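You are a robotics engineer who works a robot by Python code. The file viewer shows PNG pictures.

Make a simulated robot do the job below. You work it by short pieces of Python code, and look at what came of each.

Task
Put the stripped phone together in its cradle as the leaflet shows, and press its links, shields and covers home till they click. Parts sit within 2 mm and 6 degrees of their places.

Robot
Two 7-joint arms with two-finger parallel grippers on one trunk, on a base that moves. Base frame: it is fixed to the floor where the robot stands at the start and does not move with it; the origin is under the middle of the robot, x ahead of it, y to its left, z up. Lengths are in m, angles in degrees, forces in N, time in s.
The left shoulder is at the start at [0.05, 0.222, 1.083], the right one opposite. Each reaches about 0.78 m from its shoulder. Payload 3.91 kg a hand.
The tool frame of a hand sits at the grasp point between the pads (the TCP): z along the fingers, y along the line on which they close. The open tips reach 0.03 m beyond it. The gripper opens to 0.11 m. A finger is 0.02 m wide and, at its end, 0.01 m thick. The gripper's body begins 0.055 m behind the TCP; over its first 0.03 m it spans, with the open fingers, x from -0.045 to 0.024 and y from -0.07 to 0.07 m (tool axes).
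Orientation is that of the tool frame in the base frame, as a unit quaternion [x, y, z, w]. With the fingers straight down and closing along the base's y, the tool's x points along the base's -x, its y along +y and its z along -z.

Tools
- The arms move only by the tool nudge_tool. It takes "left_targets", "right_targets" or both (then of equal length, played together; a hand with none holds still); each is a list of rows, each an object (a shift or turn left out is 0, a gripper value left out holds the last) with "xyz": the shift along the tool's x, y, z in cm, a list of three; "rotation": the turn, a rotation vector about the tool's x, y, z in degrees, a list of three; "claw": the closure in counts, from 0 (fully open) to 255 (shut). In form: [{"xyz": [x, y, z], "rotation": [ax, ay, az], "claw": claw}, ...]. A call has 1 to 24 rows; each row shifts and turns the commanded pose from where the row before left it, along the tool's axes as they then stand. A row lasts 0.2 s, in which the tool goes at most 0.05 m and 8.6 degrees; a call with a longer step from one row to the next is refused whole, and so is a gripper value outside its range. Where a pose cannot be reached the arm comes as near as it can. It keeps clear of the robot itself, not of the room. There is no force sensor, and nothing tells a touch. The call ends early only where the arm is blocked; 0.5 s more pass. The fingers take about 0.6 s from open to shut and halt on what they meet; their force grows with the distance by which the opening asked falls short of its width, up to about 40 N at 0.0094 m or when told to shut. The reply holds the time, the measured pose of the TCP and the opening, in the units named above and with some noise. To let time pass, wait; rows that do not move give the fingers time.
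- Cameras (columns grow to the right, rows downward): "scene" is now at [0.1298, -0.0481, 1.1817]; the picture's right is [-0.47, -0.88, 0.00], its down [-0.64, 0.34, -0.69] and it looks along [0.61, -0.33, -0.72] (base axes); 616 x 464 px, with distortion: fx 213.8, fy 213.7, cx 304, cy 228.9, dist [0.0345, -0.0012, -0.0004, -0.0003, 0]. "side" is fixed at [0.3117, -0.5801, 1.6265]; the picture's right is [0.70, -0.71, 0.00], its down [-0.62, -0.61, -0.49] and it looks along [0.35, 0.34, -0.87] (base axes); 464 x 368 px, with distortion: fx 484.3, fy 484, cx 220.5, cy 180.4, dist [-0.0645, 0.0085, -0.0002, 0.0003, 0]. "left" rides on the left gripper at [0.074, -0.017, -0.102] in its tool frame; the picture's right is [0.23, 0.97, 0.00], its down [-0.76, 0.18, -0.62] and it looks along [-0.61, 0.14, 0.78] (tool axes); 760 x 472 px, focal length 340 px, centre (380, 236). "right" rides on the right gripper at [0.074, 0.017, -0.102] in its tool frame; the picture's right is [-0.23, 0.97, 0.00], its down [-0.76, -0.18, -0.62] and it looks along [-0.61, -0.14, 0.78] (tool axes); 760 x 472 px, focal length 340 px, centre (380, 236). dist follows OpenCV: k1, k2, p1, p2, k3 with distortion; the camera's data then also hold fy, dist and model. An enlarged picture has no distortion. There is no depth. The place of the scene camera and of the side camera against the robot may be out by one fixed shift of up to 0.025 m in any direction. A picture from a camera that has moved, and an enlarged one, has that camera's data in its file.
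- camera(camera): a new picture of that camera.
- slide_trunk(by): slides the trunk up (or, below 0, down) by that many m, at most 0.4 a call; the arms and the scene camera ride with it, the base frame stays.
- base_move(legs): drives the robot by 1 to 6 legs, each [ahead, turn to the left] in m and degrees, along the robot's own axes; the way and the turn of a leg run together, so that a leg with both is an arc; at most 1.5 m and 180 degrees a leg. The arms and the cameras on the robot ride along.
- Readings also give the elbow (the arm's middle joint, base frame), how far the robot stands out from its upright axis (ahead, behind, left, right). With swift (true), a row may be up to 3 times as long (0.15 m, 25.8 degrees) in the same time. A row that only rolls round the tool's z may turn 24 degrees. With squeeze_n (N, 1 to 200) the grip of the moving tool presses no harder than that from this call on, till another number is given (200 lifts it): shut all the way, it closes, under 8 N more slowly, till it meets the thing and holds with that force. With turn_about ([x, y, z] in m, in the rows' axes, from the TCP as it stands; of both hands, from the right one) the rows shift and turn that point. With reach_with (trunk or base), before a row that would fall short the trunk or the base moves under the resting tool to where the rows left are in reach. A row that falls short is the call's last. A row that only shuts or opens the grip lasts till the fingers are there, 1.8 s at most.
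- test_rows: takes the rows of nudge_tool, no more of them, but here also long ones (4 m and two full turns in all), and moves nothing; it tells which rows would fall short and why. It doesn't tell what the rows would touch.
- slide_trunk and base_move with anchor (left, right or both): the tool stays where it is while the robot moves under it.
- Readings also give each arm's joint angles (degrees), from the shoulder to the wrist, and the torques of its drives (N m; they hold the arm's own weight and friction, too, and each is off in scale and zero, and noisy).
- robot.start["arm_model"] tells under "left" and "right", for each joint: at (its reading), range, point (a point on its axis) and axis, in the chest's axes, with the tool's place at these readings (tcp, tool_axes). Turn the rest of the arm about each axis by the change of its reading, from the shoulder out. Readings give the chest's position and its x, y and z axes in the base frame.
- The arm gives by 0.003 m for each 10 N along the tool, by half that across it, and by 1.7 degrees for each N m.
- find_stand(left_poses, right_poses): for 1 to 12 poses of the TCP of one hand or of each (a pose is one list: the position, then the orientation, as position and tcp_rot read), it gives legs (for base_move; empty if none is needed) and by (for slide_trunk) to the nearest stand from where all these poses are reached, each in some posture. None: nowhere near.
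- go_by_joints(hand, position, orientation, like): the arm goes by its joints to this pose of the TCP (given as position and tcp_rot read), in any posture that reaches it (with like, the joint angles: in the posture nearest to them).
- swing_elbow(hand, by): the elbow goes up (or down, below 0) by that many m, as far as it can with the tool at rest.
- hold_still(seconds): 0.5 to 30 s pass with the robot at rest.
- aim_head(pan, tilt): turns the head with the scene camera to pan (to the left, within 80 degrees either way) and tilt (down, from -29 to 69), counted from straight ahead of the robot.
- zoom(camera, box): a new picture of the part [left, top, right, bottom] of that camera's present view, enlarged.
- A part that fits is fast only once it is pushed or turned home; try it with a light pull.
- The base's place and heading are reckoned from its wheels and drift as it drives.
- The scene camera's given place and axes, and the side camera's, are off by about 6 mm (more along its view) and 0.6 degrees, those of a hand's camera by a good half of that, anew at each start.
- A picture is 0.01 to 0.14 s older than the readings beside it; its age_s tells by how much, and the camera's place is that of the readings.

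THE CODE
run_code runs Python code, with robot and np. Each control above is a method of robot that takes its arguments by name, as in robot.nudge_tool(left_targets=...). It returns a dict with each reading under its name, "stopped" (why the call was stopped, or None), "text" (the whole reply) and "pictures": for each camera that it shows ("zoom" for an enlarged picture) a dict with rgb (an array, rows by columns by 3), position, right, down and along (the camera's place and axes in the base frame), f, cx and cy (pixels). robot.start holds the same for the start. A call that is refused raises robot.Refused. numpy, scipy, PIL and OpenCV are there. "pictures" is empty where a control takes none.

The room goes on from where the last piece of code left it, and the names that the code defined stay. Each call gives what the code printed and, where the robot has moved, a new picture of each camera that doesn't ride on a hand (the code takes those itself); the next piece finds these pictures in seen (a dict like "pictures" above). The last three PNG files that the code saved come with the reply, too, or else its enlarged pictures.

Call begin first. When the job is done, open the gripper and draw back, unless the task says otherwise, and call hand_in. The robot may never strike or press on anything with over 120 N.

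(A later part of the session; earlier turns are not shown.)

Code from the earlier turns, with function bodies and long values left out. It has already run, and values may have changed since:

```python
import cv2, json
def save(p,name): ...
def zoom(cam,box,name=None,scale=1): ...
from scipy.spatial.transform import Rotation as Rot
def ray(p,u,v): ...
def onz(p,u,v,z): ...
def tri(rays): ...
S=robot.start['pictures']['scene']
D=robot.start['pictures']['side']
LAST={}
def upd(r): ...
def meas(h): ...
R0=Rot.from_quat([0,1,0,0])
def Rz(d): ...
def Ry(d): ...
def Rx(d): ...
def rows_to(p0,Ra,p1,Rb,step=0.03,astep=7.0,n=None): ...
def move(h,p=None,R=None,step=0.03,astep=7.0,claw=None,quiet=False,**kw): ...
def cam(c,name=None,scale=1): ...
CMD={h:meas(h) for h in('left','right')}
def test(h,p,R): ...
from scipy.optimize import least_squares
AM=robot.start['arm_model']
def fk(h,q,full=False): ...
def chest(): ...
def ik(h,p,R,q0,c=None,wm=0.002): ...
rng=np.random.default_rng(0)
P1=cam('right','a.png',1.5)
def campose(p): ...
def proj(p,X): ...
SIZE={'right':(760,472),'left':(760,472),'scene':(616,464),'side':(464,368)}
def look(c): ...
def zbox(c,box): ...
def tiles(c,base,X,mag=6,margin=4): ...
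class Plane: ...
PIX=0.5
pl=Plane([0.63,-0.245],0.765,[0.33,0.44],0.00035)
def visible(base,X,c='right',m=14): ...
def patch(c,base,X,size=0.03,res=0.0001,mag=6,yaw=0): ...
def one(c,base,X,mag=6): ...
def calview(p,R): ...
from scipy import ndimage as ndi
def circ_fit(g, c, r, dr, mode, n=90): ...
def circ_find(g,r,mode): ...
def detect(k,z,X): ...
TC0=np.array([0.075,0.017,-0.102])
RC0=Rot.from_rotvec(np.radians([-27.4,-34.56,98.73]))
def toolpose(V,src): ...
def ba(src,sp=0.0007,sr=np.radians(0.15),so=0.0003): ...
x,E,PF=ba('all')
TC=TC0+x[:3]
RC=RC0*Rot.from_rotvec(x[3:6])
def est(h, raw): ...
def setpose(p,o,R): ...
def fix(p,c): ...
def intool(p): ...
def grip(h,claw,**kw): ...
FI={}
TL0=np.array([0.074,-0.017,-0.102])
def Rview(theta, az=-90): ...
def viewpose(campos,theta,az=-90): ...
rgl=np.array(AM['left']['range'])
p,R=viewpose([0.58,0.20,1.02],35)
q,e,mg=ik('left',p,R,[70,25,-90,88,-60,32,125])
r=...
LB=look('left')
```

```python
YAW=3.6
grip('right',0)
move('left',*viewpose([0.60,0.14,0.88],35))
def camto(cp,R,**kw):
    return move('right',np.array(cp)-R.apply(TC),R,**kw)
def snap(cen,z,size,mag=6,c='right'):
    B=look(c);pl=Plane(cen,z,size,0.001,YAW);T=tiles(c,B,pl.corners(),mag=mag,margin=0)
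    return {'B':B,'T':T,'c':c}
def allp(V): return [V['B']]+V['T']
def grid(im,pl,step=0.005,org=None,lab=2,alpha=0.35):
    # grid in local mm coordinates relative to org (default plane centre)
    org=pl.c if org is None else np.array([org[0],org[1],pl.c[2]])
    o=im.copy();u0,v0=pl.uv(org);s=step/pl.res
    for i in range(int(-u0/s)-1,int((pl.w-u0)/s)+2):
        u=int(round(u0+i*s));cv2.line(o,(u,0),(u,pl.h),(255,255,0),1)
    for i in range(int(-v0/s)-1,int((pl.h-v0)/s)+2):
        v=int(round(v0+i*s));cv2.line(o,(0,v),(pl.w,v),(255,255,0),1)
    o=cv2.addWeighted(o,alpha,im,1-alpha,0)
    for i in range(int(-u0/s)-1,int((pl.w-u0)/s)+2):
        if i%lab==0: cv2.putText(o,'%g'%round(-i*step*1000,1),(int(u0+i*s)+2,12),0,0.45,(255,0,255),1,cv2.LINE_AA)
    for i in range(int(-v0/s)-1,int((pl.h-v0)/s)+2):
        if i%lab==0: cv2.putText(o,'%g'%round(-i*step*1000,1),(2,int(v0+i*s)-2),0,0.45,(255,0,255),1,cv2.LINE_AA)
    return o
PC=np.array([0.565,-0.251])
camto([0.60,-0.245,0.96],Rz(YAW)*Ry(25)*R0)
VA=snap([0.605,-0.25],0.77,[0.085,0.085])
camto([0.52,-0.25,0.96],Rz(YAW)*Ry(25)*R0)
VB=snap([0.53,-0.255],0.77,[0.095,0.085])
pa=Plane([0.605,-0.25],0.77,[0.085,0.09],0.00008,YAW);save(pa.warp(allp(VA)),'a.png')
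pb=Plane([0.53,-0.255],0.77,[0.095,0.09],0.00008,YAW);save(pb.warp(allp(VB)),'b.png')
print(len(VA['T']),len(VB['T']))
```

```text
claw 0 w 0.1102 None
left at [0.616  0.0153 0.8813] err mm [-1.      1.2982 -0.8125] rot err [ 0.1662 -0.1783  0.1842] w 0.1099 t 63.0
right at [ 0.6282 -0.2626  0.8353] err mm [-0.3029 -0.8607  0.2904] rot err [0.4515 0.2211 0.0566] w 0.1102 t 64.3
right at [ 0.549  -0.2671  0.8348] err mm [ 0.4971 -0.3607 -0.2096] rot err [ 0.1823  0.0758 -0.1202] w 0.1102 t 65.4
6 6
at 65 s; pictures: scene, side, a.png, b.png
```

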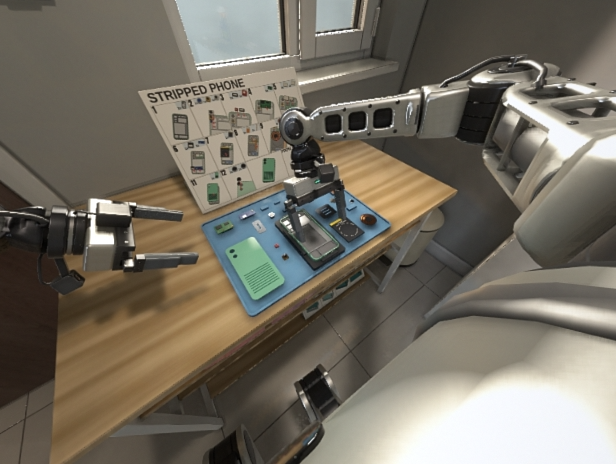

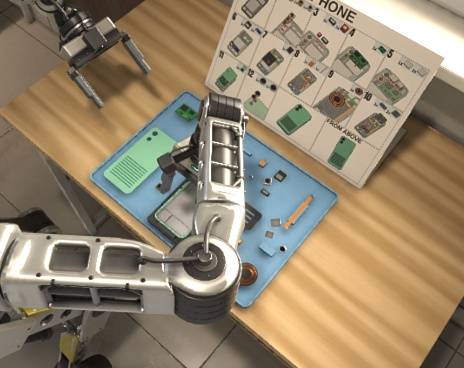

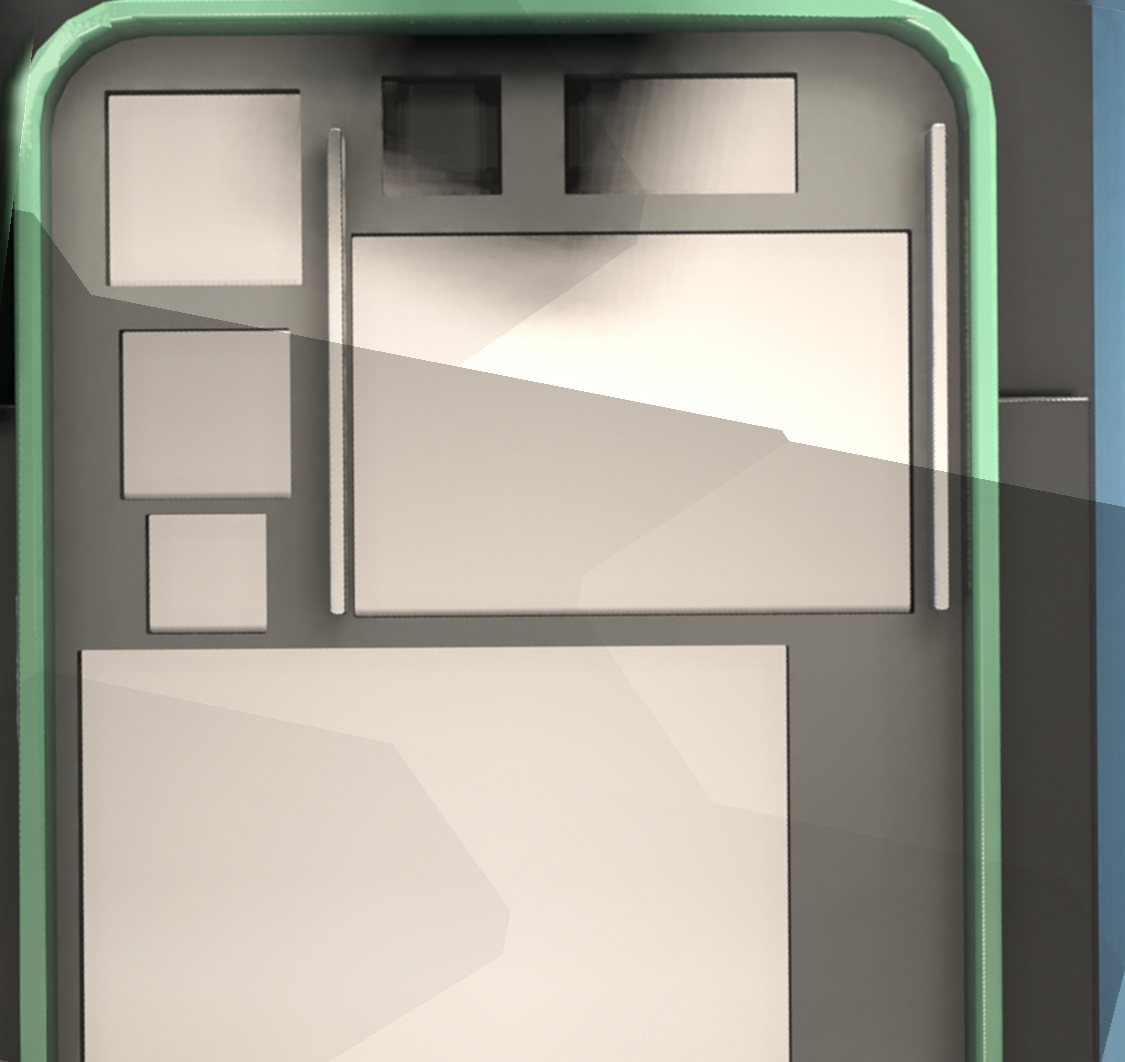

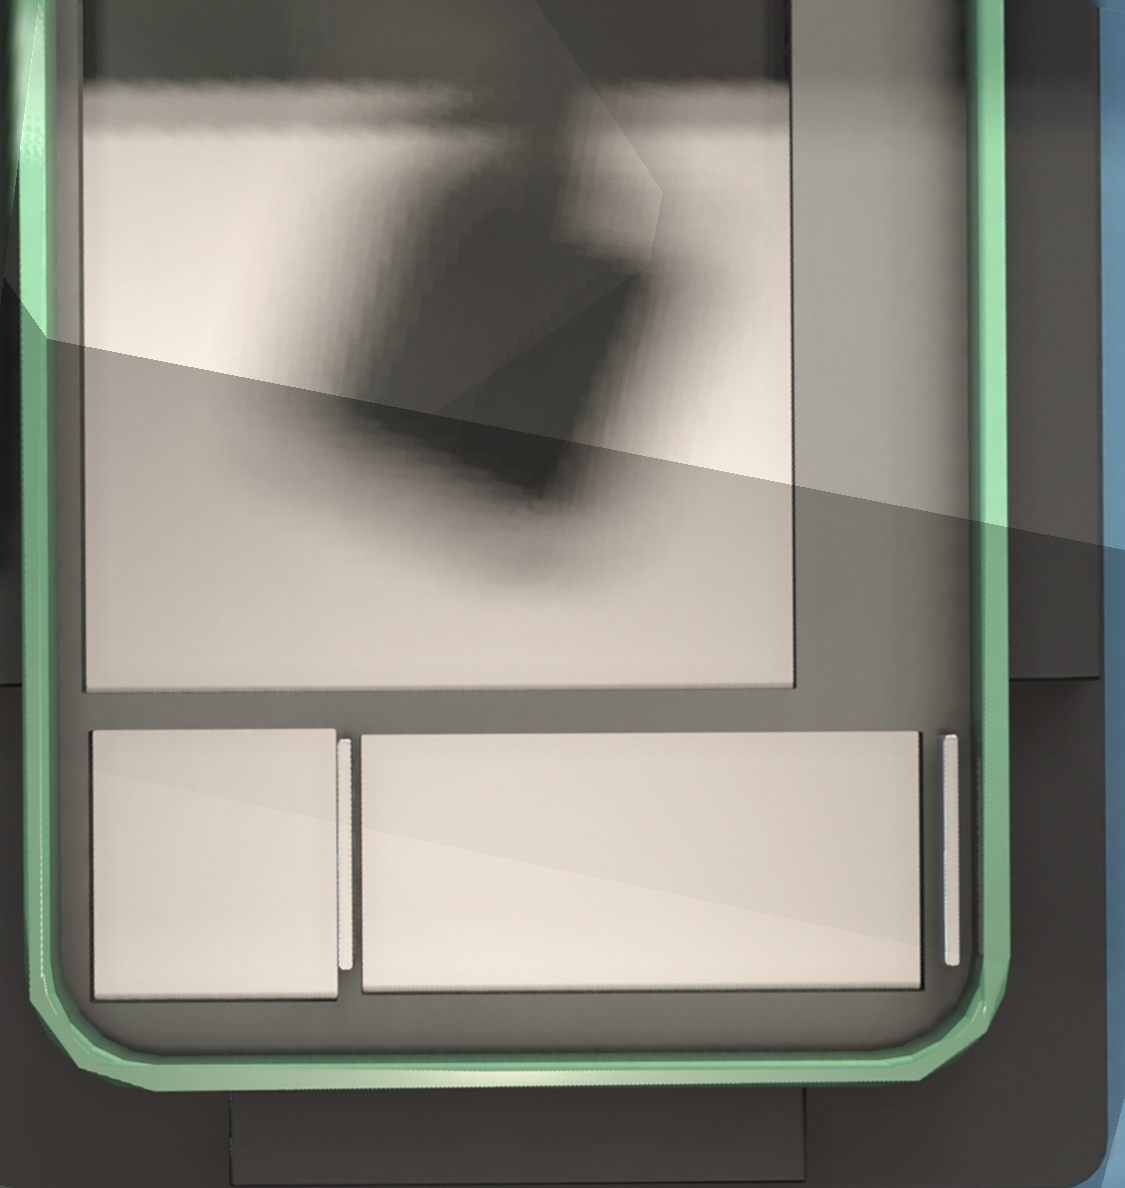

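```python
YAW=3.95
RD=Rz(YAW)*R0
move('right',[0.57,-0.25,0.84],RD)
VC=snap([0.585,-0.251],0.77,[0.125,0.08])
move('right',[0.59,-0.25,0.85],Rz(90)*RD)
VD=snap([0.565,-0.253],0.77,[0.16,0.08],mag=5)
move('right',[0.55,-0.25,0.85],Rz(-90)*RD)
VE=snap([0.565,-0.253],0.77,[0.16,0.08],mag=5)
pc=Plane([0.565,-0.253],0.77,[0.175,0.095],0.0002,YAW)
save(np.hstack([pc.warp(allp(V)) for V in(VC,VD,VE)]),'a.png')
print([len(V['T']) for V in(VC,VD,VE)])
```

```text
right at [ 0.5698 -0.2492  0.8405] err mm [-0.2  0.8  0.5] rot err [0.     0.     0.0631] w 0.1102 t 66.6
right at [ 0.5904 -0.2492  0.8508] err mm [0.4 0.8 0.8] rot err [ 0.0056 -0.1619  0.2622] w 0.1102 t 69.6
right at [ 0.5514 -0.2513  0.8491] err mm [ 1.4 -1.3 -0.9] rot err [-0.2456  0.0726  0.1003] w 0.1102 t 75.6
[6, 9, 9]
at 76 s; pictures: scene, side, a.png
```

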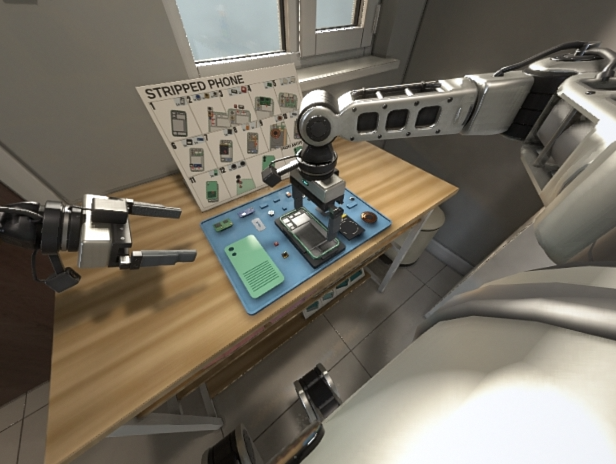

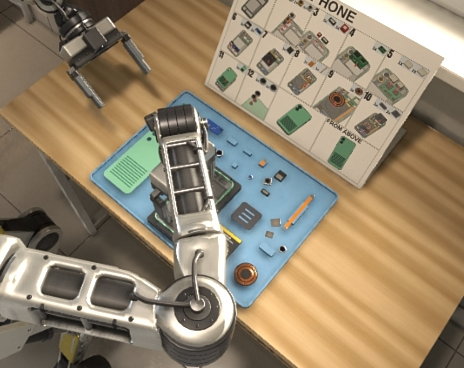

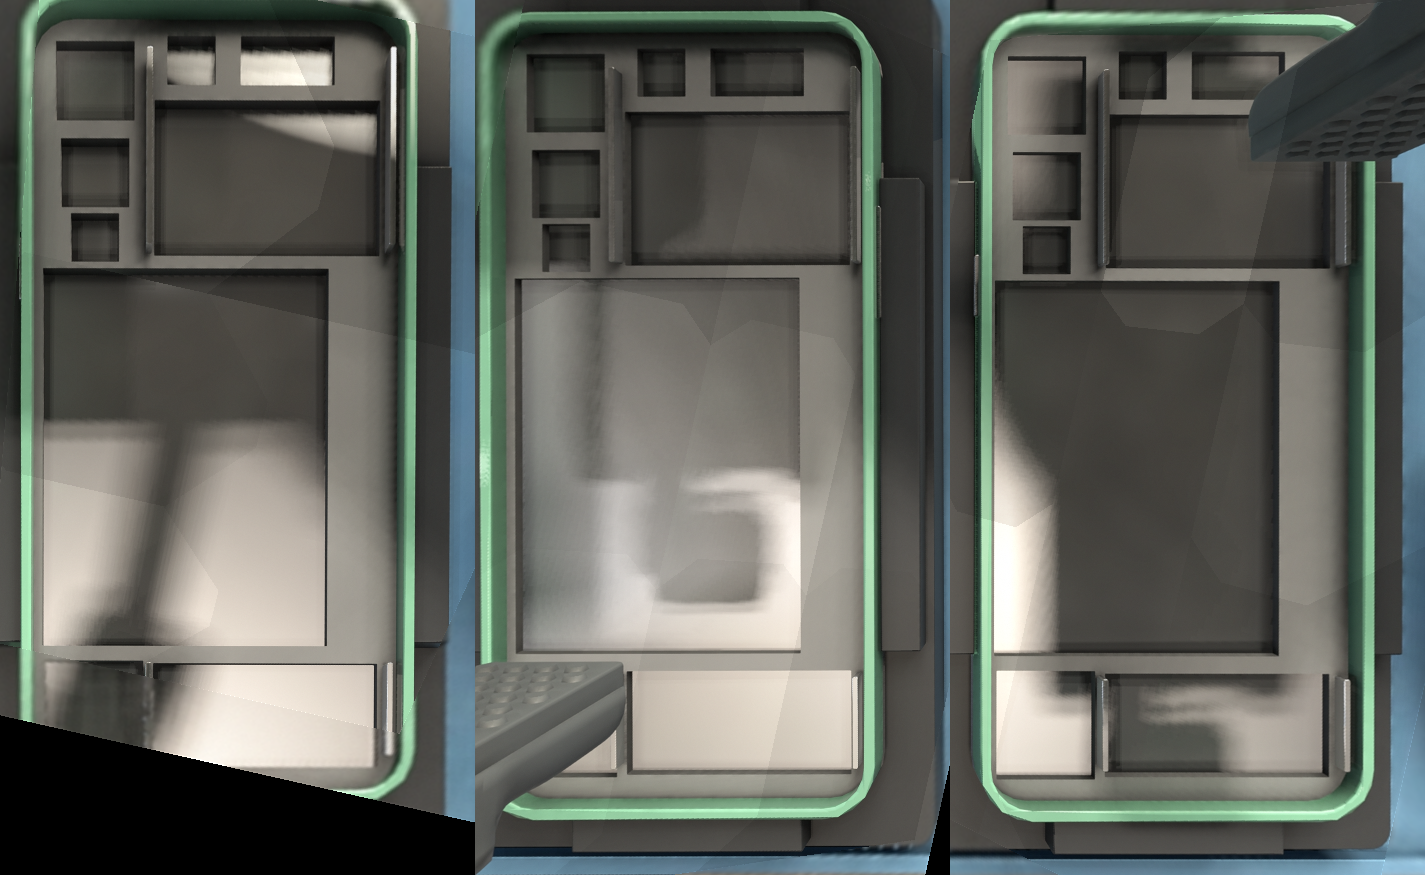

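```python
def gray(p):
    if 'g' not in p: p['g']=np.sqrt(p['rgb'].astype(np.float32).mean(2)+5)*16
    return p['g']
def besttile(T,X):
    best=None;bm=-1
    for p in T:
        uv=proj(p,X);H,W=p['rgb'].shape[:2]
        m=min(uv[...,0].min(),uv[...,1].min(),W-uv[...,0].max(),H-uv[...,1].max())
        if m>2 and m+p['f']>bm: best=p;bm=m+p['f']
    return best
def profile(T,X,n,t,search,half=0.0008,ds=0.00002,color=False):
    s=np.arange(-search,search+ds/2,ds);a=np.linspace(-half,half,9)
    G=X+s[:,None,None]*n+a[None,:,None]*t
    p=besttile(T,G)
    if p is None: return None,None
    uv=(proj(p,G)-PIX).astype(np.float32)
    if color:
        return s,(np.sqrt(cv2.remap(p['rgb'],uv[...,0],uv[...,1],cv2.INTER_LINEAR).astype(np.float32)+5)*16).mean(1)
    return s,cv2.remap(gray(p),uv[...,0],uv[...,1],cv2.INTER_LINEAR).mean(1)
def edgepts(T,A,B,n,search,mode='first',thr=6,spacing=0.002,trim=0.0012,color=False,sig=3):
    # n points to the side from which 'first' scans
    L=np.linalg.norm(B-A);t=(B-A)/L;out=[]
    half=min(0.0008,L/8)
    for d in np.linspace(trim,L-trim,int(np.clip((L-2*trim)/spacing+1,3,10))):
        X=A+t*d;s,g=profile(T,X,n,t,search+0.0002,half,color=color)
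        if s is None: continue
        dg=ndi.gaussian_filter1d(g,sig,axis=0,order=1)*sig*2.5
        a=np.linalg.norm(dg,axis=1)/1.7 if color else np.abs(dg)
        if mode in(1,-1): a=np.maximum((dg.mean(1) if color else dg)*mode,0)
        pk=[i for i in range(10,len(a)-10) if a[i]>=a[i-1] and a[i]>a[i+1] and a[i]>thr]
        if not pk: continue
        mx=max(a[i] for i in pk)
        if mode=='first': i=[i for i in pk if a[i]>0.25*mx][-1]
        elif mode=='near': i=min([i for i in pk if a[i]>0.25*mx],key=lambda i:abs(s[i]))
        else: i=max(pk,key=lambda i:a[i])
        off=0.5*(a[i-1]-a[i+1])/(a[i-1]-2*a[i]+a[i+1]-1e-9)
        out.append(X+n*(s[i]+off*(s[1]-s[0])))
    return out
# phone frame
PH=np.array([0.565,-0.253,0.7725]);PYAW=3.95
def W(x,y,z=0): return PH+Rz(PYAW).apply(np.stack(np.broadcast_arrays(x,y,z),-1)*1e-3)
def Lc(X): return Rz(-PYAW).apply(np.asarray(X)-PH)*1e3
def fromplane(V,pl,u,v,z):
    X=pl.X(u,v);o=V['B']['position'];return o+(X-o)*(z-o[2])/(X[2]-o[2])
def rect0(V,pl,u0,u1,v0,v1):
    a=Lc(fromplane(V,pl,u0,v0,PH[2]));b=Lc(fromplane(V,pl,u1,v1,PH[2]));return [b[0],a[0],b[1],a[1]]
POCK={'cam1':rect0(VA,pa,106,302,91,285),'cam2':rect0(VA,pa,120,291,330,498),'cam3':rect0(VA,pa,146,267,514,634),'front':rect0(VA,pa,382,502,75,193),'ear':rect0(VA,pa,564,799,74,192),'main':rect0(VA,pa,350,914,234,613),'bat':rect0(VA,pa,78,790,650,1000),'spk':rect0(VB,pb,89,338,729,1000),'sub':rect0(VB,pb,360,924,734,991)}
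POCK['bat'][0]=rect0(VB,pb,83,795,0,688)[0]
def rsegs(r,z=0):
    x0,x1,y0,y1=r;ex=Rz(PYAW).apply([1,0,0]);ey=Rz(PYAW).apply([0,1,0])
    return [(W(x0,y0,z),W(x0,y1,z),-ex),(W(x1,y0,z),W(x1,y1,z),ex),(W(x0,y0,z),W(x1,y0,z),-ey),(W(x0,y1,z),W(x1,y1,z),ey)]
def shifted(V,d,w=np.zeros(3),about=None):
    # view with camera pose corrected: rotate about 'about' then shift
    o,R=campose(V['B']);about=o if about is None else about
    Rw=Rot.from_rotvec(w);o2=about+Rw.apply(o-about)+d;R2=Rw.as_matrix()@R
    U=dict(V);U['B']=setpose(V['B'],o2,R2);U['T']=[setpose(p,o2,R2) for p in V['T']]
    return U
def collect(V,pock,search):
    obs=[];o,R=campose(V['B'])
    for k,r in pock.items():
        for j,(A,B,n) in enumerate(rsegs(r)):
            for X in edgepts(V['T'],A,B,n,search): obs.append((k,j,(X-o)@R))
    return obs
def coarse(V,pock,rng=0.003):
    # shift maximizing gradient under the model edges
    pl=Plane(PH,PH[2],[0.17,0.09],0.0001,PYAW);g=np.sqrt(pl.warp(allp(V)).astype(np.float32).mean(2)+5)
    gx=np.minimum(np.abs(ndi.gaussian_filter(g,1.5,order=(0,1))),0.25);gy=np.minimum(np.abs(ndi.gaussian_filter(g,1.5,order=(1,0))),0.25)
    mx=np.zeros(g.shape,np.float32);my=mx.copy()
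    for r in pock.values():
        for j,(A,B,n) in enumerate(rsegs(r)):
            cv2.line(my if j<2 else mx,tuple(np.round(pl.uv(A)).astype(int).tolist()),tuple(np.round(pl.uv(B)).astype(int).tolist()),1,1)
    n=int(rng/pl.res)
    s=cv2.matchTemplate(gx,mx[n:-n,n:-n],cv2.TM_CCORR)+cv2.matchTemplate(gy,my[n:-n,n:-n],cv2.TM_CCORR)
    v,u=np.unravel_index(s.argmax(),s.shape)
    return (u-n)*pl.res*pl.ey+(v-n)*pl.res*pl.ex
MV=[VA,VB,VC,VD,VE];names=list(POCK)
CUR=[shifted(V,coarse(V,POCK)) for V in MV]
print([(c['B']['position']-v['B']['position'])*1e3 for c,v in zip(CUR,MV)])
for search in(0.0009,0.0005,0.0003):
    OB=[collect(V,POCK,search) for V in CUR]
    OB=[(np.array([names.index(o[0])*4+o[1] for o in ob]),np.array([o[2] for o in ob])) for ob in OB]
    def f(x,raw=False):
        rect=x[:36];z=PH[2]+x[36]*1e-3;yaw=PYAW+x[37];res=[];pri=[]
        for i,V in enumerate(MV):
            e=x[38+6*i:44+6*i];o,R=campose(V['B']);o=o+e[:3]*1e-3;R=Rot.from_rotvec(np.radians(e[3:])).as_matrix()@R
            d=OB[i][1]@R.T;X=o+d*((z-o[2])/d[:,2])[:,None];l=Rz(-yaw).apply(X-PH)*1e3
            j=OB[i][0];res.append(np.where(j%4<2,l[:,0],l[:,1])-rect[j]);pri+=[e[:3]/0.5,e[3:]/0.08]
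        if raw: return res
        r=np.concatenate(res)/0.04
        return np.r_[np.sign(r)*np.sqrt(np.log1p(r*r)),np.concatenate(pri)]
    x0=np.r_[np.ravel([POCK[k] for k in names]),0,0,np.concatenate([np.r_[(c['B']['position']-v['B']['position'])*1e3,np.degrees(Rot.from_matrix(campose(c['B'])[1]@campose(v['B'])[1].T).as_rotvec())] for c,v in zip(CUR,MV)])]
    s=least_squares(f,x0);x=s.x
    print([(len(r),round(np.median(np.abs(r)),3)) for r in f(x,True)])
    POCK={k:x[4*i:4*i+4] for i,k in enumerate(names)};PH=PH+[0,0,x[36]*1e-3];PYAW+=x[37]
    CUR=[shifted(V,x[38+6*i:41+6*i]*1e-3,np.radians(x[41+6*i:44+6*i])) for i,V in enumerate(MV)]
print(PH,PYAW);print(x[38:].reshape(-1,6))
for k,r in POCK.items(): print(k,r,'cen',np.round([(r[0]+r[1])/2,(r[2]+r[3])/2],2),'size',np.round([r[1]-r[0],r[3]-r[2]],2))
```

```text
[array([-0.1135,  0.1926,  0.    ]), array([-0.2064,  0.086 ,  0.    ]), array([-1.6031, -0.0105,  0.    ]), array([-0.6468,  0.657 ,  0.    ]), array([ 0.1342, -0.4919,  0.    ])]
[(168, np.float64(0.025)), (105, np.float64(0.013)), (188, np.float64(0.015)), (237, np.float64(0.017)), (242, np.float64(0.013))]
[(167, np.float64(0.028)), (104, np.float64(0.011)), (210, np.float64(0.014)), (230, np.float64(0.016)), (246, np.float64(0.012))]
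[(167, np.float64(0.026)), (96, np.float64(0.009)), (211, np.float64(0.014)), (215, np.float64(0.015)), (239, np.float64(0.012))]
[ 0.565  -0.253   0.7718] 3.9564046574682967
[[ 0.3647  0.1638  0.0566 -0.0871 -0.0422 -0.0617]
 [-0.4331  0.0797 -0.7015  0.0118 -0.0257 -0.0089]
 [ 0.4143 -0.2088  0.4876 -0.0717  0.5218  0.153 ]
 [-0.5495  0.2243  0.0326 -0.0038  0.0217 -0.1838]
 [ 0.2052 -0.2578  0.1247 -0.0176  0.0315  0.1217]]
cam1 [60.2571 75.7445 20.6411 36.1334] cen [68.   28.39] size [15.49 15.49]
cam2 [43.2871 56.7556 21.6393 35.1449] cen [50.02 28.39] size [13.47 13.51]
cam3 [32.5897 42.072  23.6362 33.1331] cen [37.33 28.38] size [9.48 9.5 ]
front [67.2594 76.7639  4.6999 14.1619] cen [72.01  9.43] size [9.5  9.46]
ear [ 67.2387  76.7708 -18.7706  -0.2986] cen [72.   -9.53] size [ 9.53 18.47]
main [ 33.8113  64.2562 -27.7756  16.6297] cen [49.03 -5.57] size [30.44 44.41]
bat [-43.0932  31.3084 -17.7823  38.6367] cen [-5.89 10.43] size [74.4  56.42]
spk [-67.5728 -46.0332  18.4062  38.1424] cen [-56.8   28.27] size [21.54 19.74]
sub [-67.0828 -46.5349 -27.7663  17.072 ] cen [-56.81  -5.35] size [20.55 44.84]
at 76 s; pictures: none, as the robot has not moved
```

```python
YAW=PYAW;RD=Rz(YAW)*R0
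def PP(x,y,z,size,res):
    X=W(x,y,z);return Plane(X,X[2],np.array(size)*1e-3,res*1e-3,PYAW)
rowsim=[]
for V in(CUR[0],CUR[3],CUR[4]):
    a=PP(50,40,0,[7,34],0.05);b=PP(50,-30,0,[7,34],0.05)
    rowsim.append(np.hstack([grid(a.warp(allp(V)),a,0.001,W(50,0),2,0.15),grid(b.warp(allp(V)),b,0.001,W(50,0),2,0.15)]))
    print(Lc(V['B']['position']))
for V in(CUR[1],CUR[3],CUR[4]):
    a=PP(-52,25,0,[7,34],0.05);b=PP(-52,-30,0,[7,34],0.05)
    rowsim.append(np.hstack([grid(a.warp(allp(V)),a,0.001,W(-52,0),2,0.15),grid(b.warp(allp(V)),b,0.001,W(-52,0),2,0.15)]))
    print(Lc(V['B']['position']))
save(np.vstack(rowsim),'a.png')
```

```text
[ 35.8884   4.682  188.5716]
[  6.2824 -75.4581 180.532 ]
[  4.013   80.6205 179.1534]
[-44.9589   5.6084 187.6598]
[  6.2824 -75.4581 180.532 ]
[  4.013   80.6205 179.1534]
at 76 s; pictures: a.png
```

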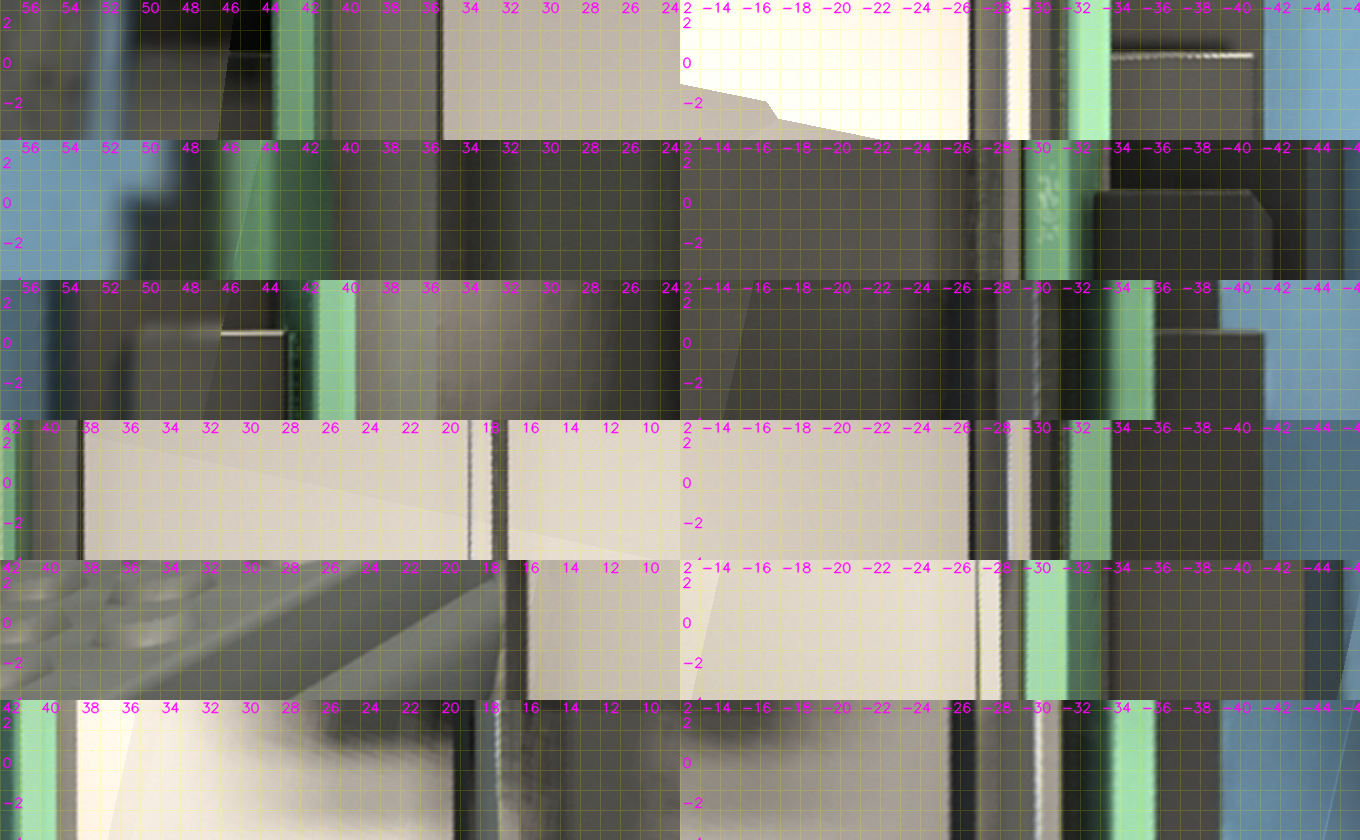

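```python
EX=Rz(PYAW).apply([1,0,0]);EY=Rz(PYAW).apply([0,1,0]);EZ=np.array([0,0,1.])
def pocketsegs(keys=None):
    return [(A,B,n,'first',False) for k in (keys or POCK) for A,B,n in rsegs(POCK[k])]
def coarse2(V,segs,rng=0.002):
    P=np.array([s[0] for s in segs]+[s[1] for s in segs]);c=(P.max(0)+P.min(0))/2
    # search the camera shift in x,y that maximises edge strength
    pts=[];nn=[]
    for A,B,n,*_ in segs:
        L=np.linalg.norm(B-A)
        for a in np.linspace(0.1,0.9,int(np.clip(L/0.003,3,12))): pts.append(A+(B-A)*a);nn.append(n)
    pts=np.array(pts);nn=np.array(nn)
    d=np.arange(-rng,rng+1e-6,0.0001);D=d[:,None,None]*EX+d[None,:,None]*EY;S=np.zeros(D.shape[:2])
    for X,n in zip(pts,nn):
        p=besttile(V['T'],X+D[[0,0,-1,-1],[0,-1,0,-1]]*1.2)
        if p is None: continue
        g=gray(p);a=(proj(p,X+D+n*0.00012)-PIX).astype(np.float32);b=(proj(p,X+D-n*0.00012)-PIX).astype(np.float32)
        S+=np.minimum(np.abs(cv2.remap(g,a[...,0],a[...,1],1)-cv2.remap(g,b[...,0],b[...,1],1)),20)
    i,j=np.unravel_index(S.argmax(),S.shape);return -D[i,j]
def localize(V,segs,sp=0.5,sr=0.06,verbose=True,rng=0.002):
    o0,Rm0=campose(V['B']);U=shifted(V,coarse2(V,segs,rng)) if rng else V
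    e=np.r_[(U['B']['position']-o0)*1e3,0,0,0]
    for search in(0.0006,0.0003):
        o,R=campose(U['B']);D=[];AA=[];NN=[]
        for A,B,n,mode,col in segs:
            for X in edgepts(U['T'],A,B,n,search,mode,color=col): D.append((X-o)@R);AA.append(A);NN.append(n)
        D,AA,NN=map(np.array,(D,AA,NN))
        def f(e,raw=False):
            o=o0+e[:3]*1e-3;R=Rot.from_rotvec(np.radians(e[3:])).as_matrix()@Rm0;d=D@R.T
            X=o+d*((AA[:,2]-o[2])/d[:,2])[:,None];r=((X-AA)*NN).sum(1)*1e3
            if raw: return r
            r=r/0.06;return np.r_[np.sign(r)*np.sqrt(np.log1p(r*r)),e[:3]/sp,e[3:]/sr]
        s=least_squares(f,e);e=s.x;U=shifted(V,e[:3]*1e-3,np.radians(e[3:]))
    r=f(e,True);o,R=campose(U['B'])
    if V['c']=='right':
        Rt=Rot.from_matrix(R)*RC.inv();U['tool']=(o-Rt.apply(TC),Rt)
    if verbose: print('loc n',len(r),'inl',np.mean(np.abs(r)<0.08).round(2),'med',np.median(np.abs(r)).round(3),'corr',e.round(2))
    return U
def still(t=0.5): return upd(robot.hold_still(seconds=t))
def tip(tool): return tool[0]+tool[1].apply([0,0,0.03])
move('right',W(55,4,50),RD);still()
segs=pocketsegs(['cam1','cam2','cam3','front','ear','main','bat'])
def probe():
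    V=snap(W(50,4),PH[2],[0.055,0.06],mag=4);U=localize(V,segs,verbose=False)
    print('cmd',Lc(tip(CMD['right'])).round(2),'true-cmd',(Lc(tip(U['tool']))-Lc(tip(CMD['right']))).round(2),'est-true',(Lc(tip(V['B']['tool']))-Lc(tip(U['tool']))).round(2),'rot',np.degrees((U['tool'][1]*CMD['right'][1].inv()).as_rotvec()).round(2),len(V['T']))
probe();still();probe()
for d in([0.3,0,0],[0.3,0,0],[-0.3,0,0],[0,0.3,0],[0,0.3,0],[0,0,-1],[0,0,-1],[0,0,-3],[0,0,0]):
    move('right',CMD['right'][0]+Rz(PYAW).apply(d)*1e-3,quiet=True);still();probe()
```

```text
right at [ 0.6208 -0.2461  0.8201] err mm [ 1.2071 -0.8853 -1.6513] rot err [-0.004   0.1146  0.1712] w 0.1102 t 78.7
cmd [55.  4. 20.] true-cmd [ 0.56 -0.64 -0.5 ] est-true [ 0.1   0.39 -0.61] rot [-0.09  0.08  0.11] 2
cmd [55.  4. 20.] true-cmd [ 0.49 -0.57 -0.53] est-true [ 0.13  0.36 -0.59] rot [-0.08  0.09  0.11] 2
cmd [55.3  4.  20. ] true-cmd [ 0.79  0.22 -0.52] est-true [ 0.12  0.15 -0.3 ] rot [-0.08  0.12  0.09] 2
cmd [55.6  4.  20. ] true-cmd [ 0.48  0.26 -0.51] est-true [ 0.2   0.12 -0.27] rot [-0.08  0.12  0.1 ] 2
cmd [55.3  4.  20. ] true-cmd [ 0.78  0.22 -0.51] est-true [ 0.1   0.15 -0.27] rot [-0.08  0.12  0.09] 2
cmd [55.3  4.3 20. ] true-cmd [ 0.78 -0.08 -0.5 ] est-true [ 0.13  0.25 -0.28] rot [-0.09  0.12  0.09] 2
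cmd [55.3  4.6 20. ] true-cmd [ 0.78 -0.37 -0.51] est-true [ 0.1   0.34 -0.27] rot [-0.09  0.11  0.09] 2
cmd [55.3  4.6 19. ] true-cmd [ 0.75 -0.36 -0.57] est-true [-0.1   0.45  0.06] rot [-0.09  0.12  0.09] 2
cmd [55.3  4.6 18. ] true-cmd [ 0.73 -0.31 -0.62] est-true [-0.13  0.41  0.17] rot [-0.09  0.11  0.1 ] 2
cmd [55.3  4.6 15. ] true-cmd [ 0.7  -0.27  0.33] est-true [ 0.38  0.1  -0.54] rot [-0.1   0.12  0.09] 2
cmd [55.3  4.6 15. ] true-cmd [ 0.75 -0.27  0.41] est-true [ 0.37  0.1  -0.55] rot [-0.1   0.11  0.09] 2
at 88 s; pictures: scene, side, 281_zoom.png, 285_zoom.png, 286_zoom.png
```

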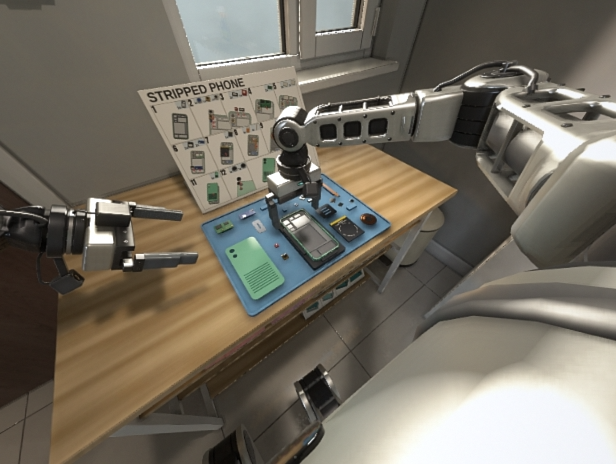

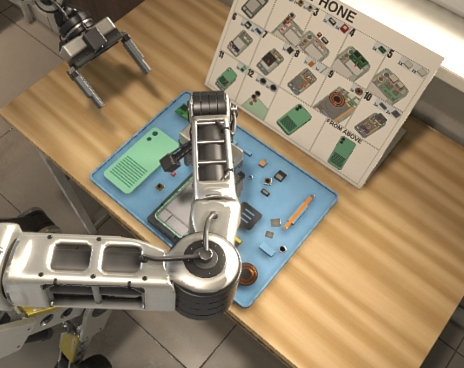

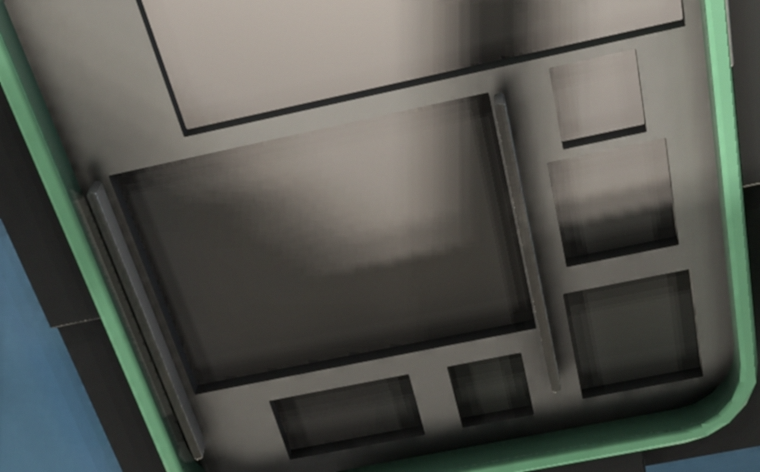

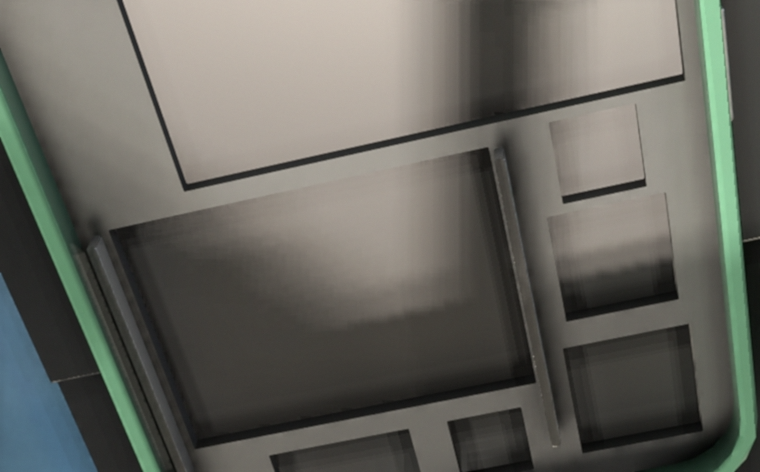

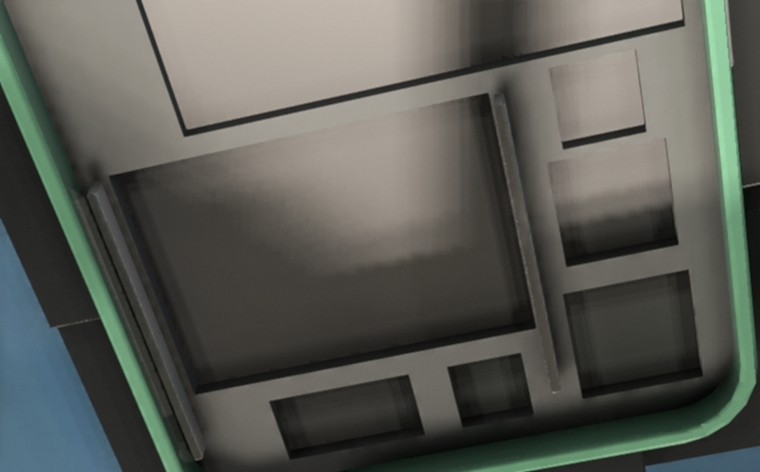

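```python
def tiny(): save(np.zeros((8,8,3),np.uint8),'t.png')
def probe():
    B=look('right');V={'B':B,'T':[one('right',B,W(55,6),4)],'c':'right'};U=localize(V,segs,verbose=False)
    print('cmd',Lc(tip(CMD['right'])).round(2),'true',Lc(tip(U['tool'])).round(2),'meas',Lc(tip(meas('right'))).round(1),LAST['right_joint angles'],LAST['chest position'])
probe()
for d in [[0.25,0,0]]*9+[[-0.25,0,0]]*7+[[0,-0.25,0]]*8+[[0,0,0.25]]*7:
    move('right',CMD['right'][0]+Rz(PYAW).apply(d)*1e-3,quiet=True);probe()
tiny()
```

```text
cmd [55.3  4.6 15. ] true [56.05  4.33 15.4 ] meas [57.5  4.1 15. ] [82.2, 50.8, -94.8, 97.6, 83.6, -80.1, 43.5] [0.1638, -0.0008, 1.0897]
cmd [55.55  4.6  15.  ] true [56.04  4.32 15.4 ] meas [57.5  4.1 15. ] [82.2, 50.8, -94.8, 97.6, 83.6, -80.1, 43.5] [0.1638, -0.0008, 1.0897]
cmd [55.8  4.6 15. ] true [56.03  4.3  15.39] meas [57.5  4.1 14.9] [82.2, 50.8, -94.8, 97.6, 83.6, -80.1, 43.5] [0.1638, -0.0008, 1.0897]
cmd [56.05  4.6  15.  ] true [56.04  4.27 14.95] meas [56.2  4.3 14.8] [82.1, 50.8, -94.9, 97.6, 83.5, -80.0, 43.5] [0.1639, -0.0008, 1.0897]
cmd [56.3  4.6 15. ] true [56.01  4.21 14.34] meas [56.2  4.3 14.7] [82.1, 50.8, -94.9, 97.6, 83.5, -80.0, 43.5] [0.1638, -0.0008, 1.0897]
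cmd [56.55  4.6  15.  ] true [55.99  4.3  14.35] meas [56.2  4.4 14.7] [82.1, 50.8, -94.9, 97.6, 83.5, -80.0, 43.5] [0.1638, -0.0008, 1.0897]
cmd [56.8  4.6 15. ] true [56.01  4.33 14.36] meas [56.2  4.4 14.7] [82.1, 50.8, -94.9, 97.6, 83.5, -80.0, 43.5] [0.1638, -0.0008, 1.0897]
cmd [57.05  4.6  15.  ] true [56.85  4.3  14.36] meas [58.8  4.  14.2] [82.1, 50.5, -94.8, 97.2, 83.6, -80.1, 43.4] [0.1639, -0.0007, 1.0897]
cmd [57.3  4.6 15. ] true [57.41  4.56 14.39] meas [58.8  4.  14.2] [82.1, 50.5, -94.8, 97.2, 83.6, -80.1, 43.4] [0.1638, -0.0008, 1.0897]
cmd [57.55  4.6  15.  ] true [57.32  4.62 14.68] meas [57.7  5.5 16. ] [82.2, 50.5, -94.8, 97.2, 83.6, -80.2, 43.4] [0.1638, -0.0007, 1.0897]
cmd [57.3  4.6 15. ] true [57.4   4.68 15.38] meas [57.7  5.4 16.1] [82.2, 50.6, -94.7, 97.3, 83.7, -80.2, 43.4] [0.1638, -0.0008, 1.0897]
cmd [57.05  4.6  15.  ] true [57.42  4.54 15.01] meas [57.5  5.5 14.2] [82.1, 50.6, -94.8, 97.2, 83.6, -80.1, 43.4] [0.1639, -0.0008, 1.0897]
cmd [56.8  4.6 15. ] true [57.37  4.65 15.26] meas [57.9  3.7 15.7] [82.2, 50.6, -94.7, 97.3, 83.6, -80.2, 43.4] [0.1639, -0.0007, 1.0897]
cmd [56.55  4.6  15.  ] true [56.86  3.84 15.32] meas [58.   2.8 16.2] [82.1, 50.7, -94.7, 97.4, 83.6, -80.2, 43.4] [0.1639, -0.0007, 1.0897]
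cmd [56.3  4.6 15. ] true [56.39  4.22 15.22] meas [56.1  3.9 14.6] [82.1, 50.8, -94.7, 97.6, 83.6, -80.2, 43.6] [0.1638, -0.0007, 1.0897]
cmd [56.05  4.6  15.  ] true [55.92  4.43 15.19] meas [56.1  3.8 14.5] [82.1, 50.8, -94.7, 97.6, 83.6, -80.2, 43.6] [0.1638, -0.0008, 1.0897]
cmd [55.8  4.6 15. ] true [55.93  4.38 15.18] meas [56.1  3.7 14.5] [82.1, 50.8, -94.7, 97.6, 83.6, -80.2, 43.6] [0.1638, -0.0008, 1.0897]
cmd [55.8   4.35 15.  ] true [55.95  4.34 15.18] meas [56.1  3.7 14.5] [82.1, 50.8, -94.7, 97.6, 83.6, -80.2, 43.6] [0.1638, -0.0008, 1.0897]
cmd [55.8  4.1 15. ] true [55.72  4.07 15.23] meas [55.   2.1 14.2] [82.1, 51.0, -94.7, 97.8, 83.5, -80.2, 43.5] [0.1638, -0.0008, 1.0897]
cmd [55.8   3.85 15.  ] true [55.35  3.62 15.19] meas [55.   2.1 14.2] [82.1, 51.0, -94.7, 97.8, 83.5, -80.2, 43.5] [0.1638, -0.0008, 1.0897]
cmd [55.8  3.6 15. ] true [55.69  3.1  15.14] meas [56.6  2.8 15. ] [82.1, 51.0, -94.7, 97.5, 83.6, -80.2, 43.3] [0.1639, -0.0008, 1.0897]
cmd [55.8   3.35 15.  ] true [55.93  2.77 15.16] meas [56.   2.4 15.1] [82.1, 51.1, -94.7, 97.6, 83.6, -80.2, 43.2] [0.1638, -0.0008, 1.0897]
cmd [55.8  3.1 15. ] true [55.55  2.23 15.14] meas [56.   2.4 15. ] [82.1, 51.1, -94.7, 97.7, 83.6, -80.2, 43.2] [0.1638, -0.0008, 1.0897]
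cmd [55.8   2.85 15.  ] true [55.54  2.13 15.12] meas [55.9  2.4 15.1] [82.1, 51.1, -94.7, 97.7, 83.6, -80.2, 43.2] [0.1638, -0.0008, 1.0897]
cmd [55.8  2.6 15. ] true [55.55  2.08 15.12] meas [55.9  2.3 15.1] [82.1, 51.1, -94.7, 97.6, 83.6, -80.2, 43.2] [0.1638, -0.0008, 1.0897]
cmd [55.8   2.6  15.25] true [55.55  2.07 15.14] meas [55.9  2.3 15.1] [82.1, 51.1, -94.7, 97.6, 83.6, -80.2, 43.2] [0.1638, -0.0008, 1.0897]
cmd [55.8  2.6 15.5] true [55.56  2.08 15.16] meas [55.9  2.3 15.1] [82.1, 51.1, -94.7, 97.6, 83.6, -80.2, 43.2] [0.1638, -0.0008, 1.0897]
cmd [55.8   2.6  15.75] true [55.56  2.08 15.15] meas [55.9  2.3 15.1] [82.1, 51.1, -94.7, 97.6, 83.6, -80.2, 43.2] [0.1638, -0.0008, 1.0897]
cmd [55.8  2.6 16. ] true [55.5   2.08 15.34] meas [55.5  1.2 15.6] [82.2, 51.1, -94.6, 97.7, 83.6, -80.3, 43.3] [0.1638, -0.0007, 1.0897]
cmd [55.8   2.6  16.25] true [55.57  2.19 16.17] meas [55.5  1.1 15.7] [82.2, 51.2, -94.6, 97.7, 83.6, -80.3, 43.3] [0.1638, -0.0008, 1.0897]
cmd [55.8  2.6 16.5] true [55.87  1.73 16.17] meas [56.5  1.2 16.5] [82.2, 51.1, -94.6, 97.5, 83.7, -80.3, 43.0] [0.1639, -0.0008, 1.0897]
cmd [55.8   2.6  16.75] true [56.4  1.5 16.2] meas [56.6  1.4 16.6] [82.2, 51.1, -94.6, 97.5, 83.7, -80.3, 43.1] [0.1638, -0.0008, 1.0897]
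at 99 s; pictures: scene, side, t.png
```

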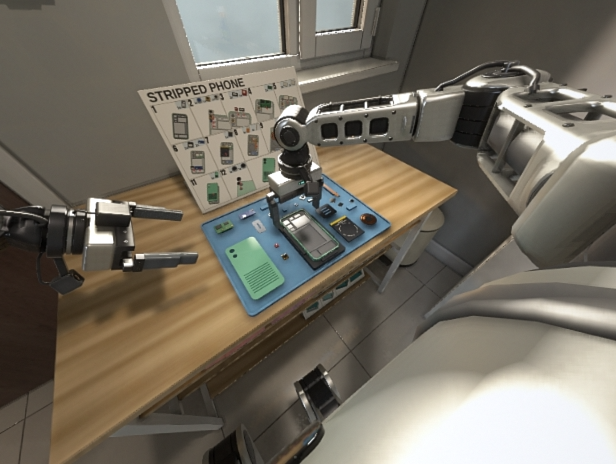

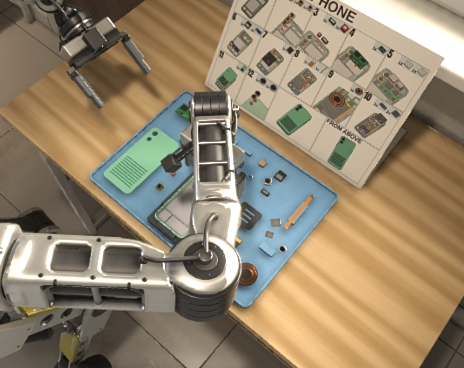

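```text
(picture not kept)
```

```python
print('leaflet',tri([ray(S,292,64),ray(D,443,57)]),tri([ray(S,311,154),ray(D,361,187)]),tri([ray(S,207,186),ray(D,205,85)]))
LOC0={'main':pl.X(163,236),'sub':pl.X(358,200),'cov2':pl.X(395,350),'ringA':PF['ringA'],'blue':PF['blue'],'link':pl.X(743,178),'spk':pl.X(866,172),'cam1':pl.X(838,250),'ear':pl.X(875,312),'flex':pl.X(1097,275),'sh1':pl.X(1034,407),'sh2':pl.X(1056,483),'ringB':PF['ringB'],'cov1':pl.X(905,495),'bat':PF['bat'],'coil':pl.X(1130,738),'red':PF['red'],'gold':onz(P1,755/1.5,76/1.5,0.76)}
for k,v in LOC0.items(): print(k,Lc(v).round(1))
```

```text
leaflet (array([ 0.9695, -0.4485,  1.0363]), [np.float64(0.0032127596884905093), np.float64(0.0032127596884906876)]) (array([ 0.8394, -0.4579,  0.7681]), [np.float64(0.0026550138456127663), np.float64(0.0026550138456128904)]) (array([ 0.8026, -0.0457,  0.7707]), [np.float64(0.0021578998755782505), np.float64(0.0021578998755782033)])
main [158.7 160.2  -6.8]
sub [166.5  91.2  -6.8]
cov2 [113.3  81.9  -6.8]
ringA [122.   42.2  -6.6]
blue [121.9 -40.7 -13.1]
link [164.9 -43.7  -6.8]
spk [164.1 -86.8  -6.8]
cam1 [137.5 -75.2  -6.8]
ear [114.9 -86.6  -6.8]
flex [ 122.5 -165.    -6.8]
sh1 [  77.9 -139.8   -6.8]
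sh2 [  50.9 -145.7   -6.8]
ringB [  40.1 -184.9  -13.8]
cov1 [ 50.3 -92.6  -6.8]
bat [-41.8 -90.5  -5.4]
coil [ -40.  -165.3   -6.8]
red [ 26.2  84.1 -12.5]
gold [-11.2  80.4 -11.8]
at 99 s; pictures: none, as the robot has not moved
```

```python
MASK=np.zeros((472,760),np.uint8)
for poly in([(230,200),(252,199),(270,232),(228,330),(140,335),(195,248),(212,238)],[(503,146),(525,143),(550,172),(575,175),(655,262),(590,282),(550,270),(505,190)],[(0,472),(66,436),(100,345),(140,333),(228,331),(610,268),(660,258),(697,294),(760,440),(760,472)]):
    cv2.fillPoly(MASK,[np.array(poly,np.int32)],1)
MASK=cv2.dilate(MASK,np.ones((5,5),np.uint8))
def free(B,X):
    uv=proj(B,X).reshape(-1,2);u,v=uv.T.astype(int)
    ok=(u>2)&(u<757)&(v>2)&(v<469)
    ok[ok]=MASK[v[ok],u[ok]]==0
    return ok
RAD={'main':(16,23),'sub':(11,23),'cov2':(24,11),'ringA':(8,8),'blue':(5,5),'link':(10,6),'spk':(11,10),'cam1':(10,10),'ear':(5,9),'flex':(50,8),'sh1':(11,11),'sh2':(9,9),'ringB':(7,7),'cov1':(23,25),'bat':(37,29),'coil':(22,22),'red':(5,5),'gold':(7,7),'back':(77,39)}
LOC0['back']=W(12,147,-6)
def boxpts(k,n=5,pad=0):
    c=Lc(LOC0[k]);a,b=RAD[k];gx,gy=np.meshgrid(np.linspace(-a-pad,a+pad,n),np.linspace(-b-pad,b+pad,n))
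    return W(c[0]+gx.ravel(),c[1]+gy.ravel(),c[2])
ALLP=pocketsegs()
def autotiles(c,B,X,maxmag=6,maxn=2):
    for mag in(6,5,4,3,2.5,2):
        if mag>maxmag: continue
        uv=proj(B,X).reshape(-1,2);Wd,H=SIZE[c];ext=np.minimum(uv.max(0),[Wd,H])-np.maximum(uv.min(0),0)
        if np.prod(np.ceil((ext-2)/(np.array([Wd,H])/mag-2)))<=maxn: break
    return tiles(c,B,X,mag=mag,margin=0)
SUR=[]
def survey(cp,R,parts=None):
    camto(W(*cp),R,quiet=True);still();B=look('right')
    T=autotiles('right',B,W([-70,-70,80,80],[-30,40,-30,40]),maxmag=4,maxn=3);got=[]
    for k in (parts or RAD):
        if free(B,boxpts(k)).mean()>0.75 and np.linalg.norm((LOC0[k]-B['position'])[:2])<0.21:
            X=boxpts(k,2,4)
            p=besttile([t for t in T if t['f']>1600],X)
            if p is None: T+=autotiles('right',B,X,maxn=3 if k in('back','flex') else 1)
            got.append(k)
    V={'B':B,'T':T,'c':'right','parts':got}
    sg=[s for s in ALLP if free(B,np.array([s[0],s[1]])).all()]
    print(cp,'tip',Lc(tip(CMD['right'])).round(),len(T),got,len(sg))
    U=localize(V,sg) if len(sg)>6 else V
    U['raw']=V;SUR.append(U)
move('right',W(55,4,90),RD,quiet=True)
survey((15,-100,185),RD)
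survey((-75,-110,200),Ry(8)*RD)
survey((-45,100,200),Ry(8)*RD)
survey((30,90,185),RD)
survey((25,-20,185),RD)
tiny()
```

```text
(15, -100, 185) tip [  93. -118.   53.] 13 ['ringA', 'link', 'spk', 'cam1', 'ear', 'flex', 'sh1', 'sh2', 'ringB', 'cov1'] 13
loc n 53 inl 0.96 med 0.008 corr [ 0.18  0.31  0.17 -0.01 -0.02  0.02]
(-75, -110, 200) tip [ -16. -127.   59.] 9 ['sh1', 'sh2', 'ringB', 'cov1', 'bat', 'coil'] 15
loc n 94 inl 0.99 med 0.012 corr [ 0.08  0.21 -0.02  0.   -0.04  0.01]
(-45, 100, 200) tip [14. 83. 59.] 7 ['cov2', 'ringA', 'bat', 'red', 'gold'] 29
loc n 177 inl 0.68 med 0.045 corr [-0.78  0.11  0.06 -0.05 -0.07  0.03]
(30, 90, 185) tip [108.  72.  53.] 8 ['sub', 'cov2', 'ringA', 'blue', 'cam1', 'ear', 'cov1'] 25
loc n 134 inl 0.85 med 0.037 corr [-0.5   0.15 -0.36  0.1  -0.01  0.03]
(25, -20, 185) tip [103. -38.  53.] 12 ['cov2', 'blue', 'link', 'spk', 'cam1', 'ear', 'sh1', 'sh2', 'ringB', 'cov1'] 14
loc n 81 inl 0.96 med 0.018 corr [-0.39  0.07 -0.34 -0.02  0.02  0.02]
at 110 s; pictures: scene, side, t.png
```

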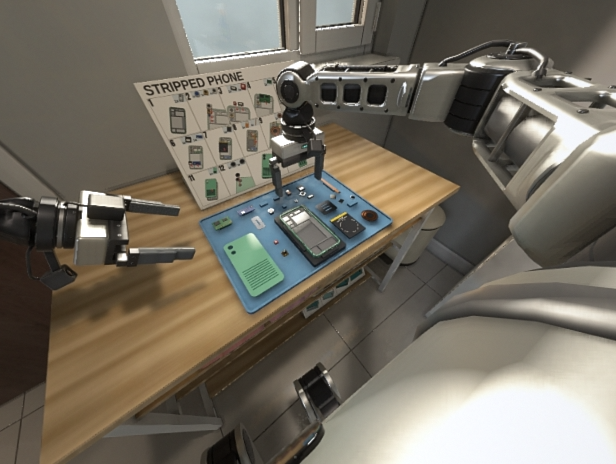

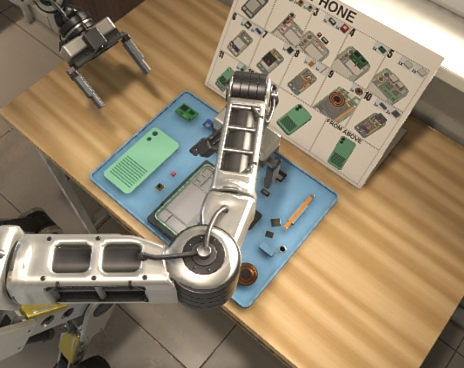

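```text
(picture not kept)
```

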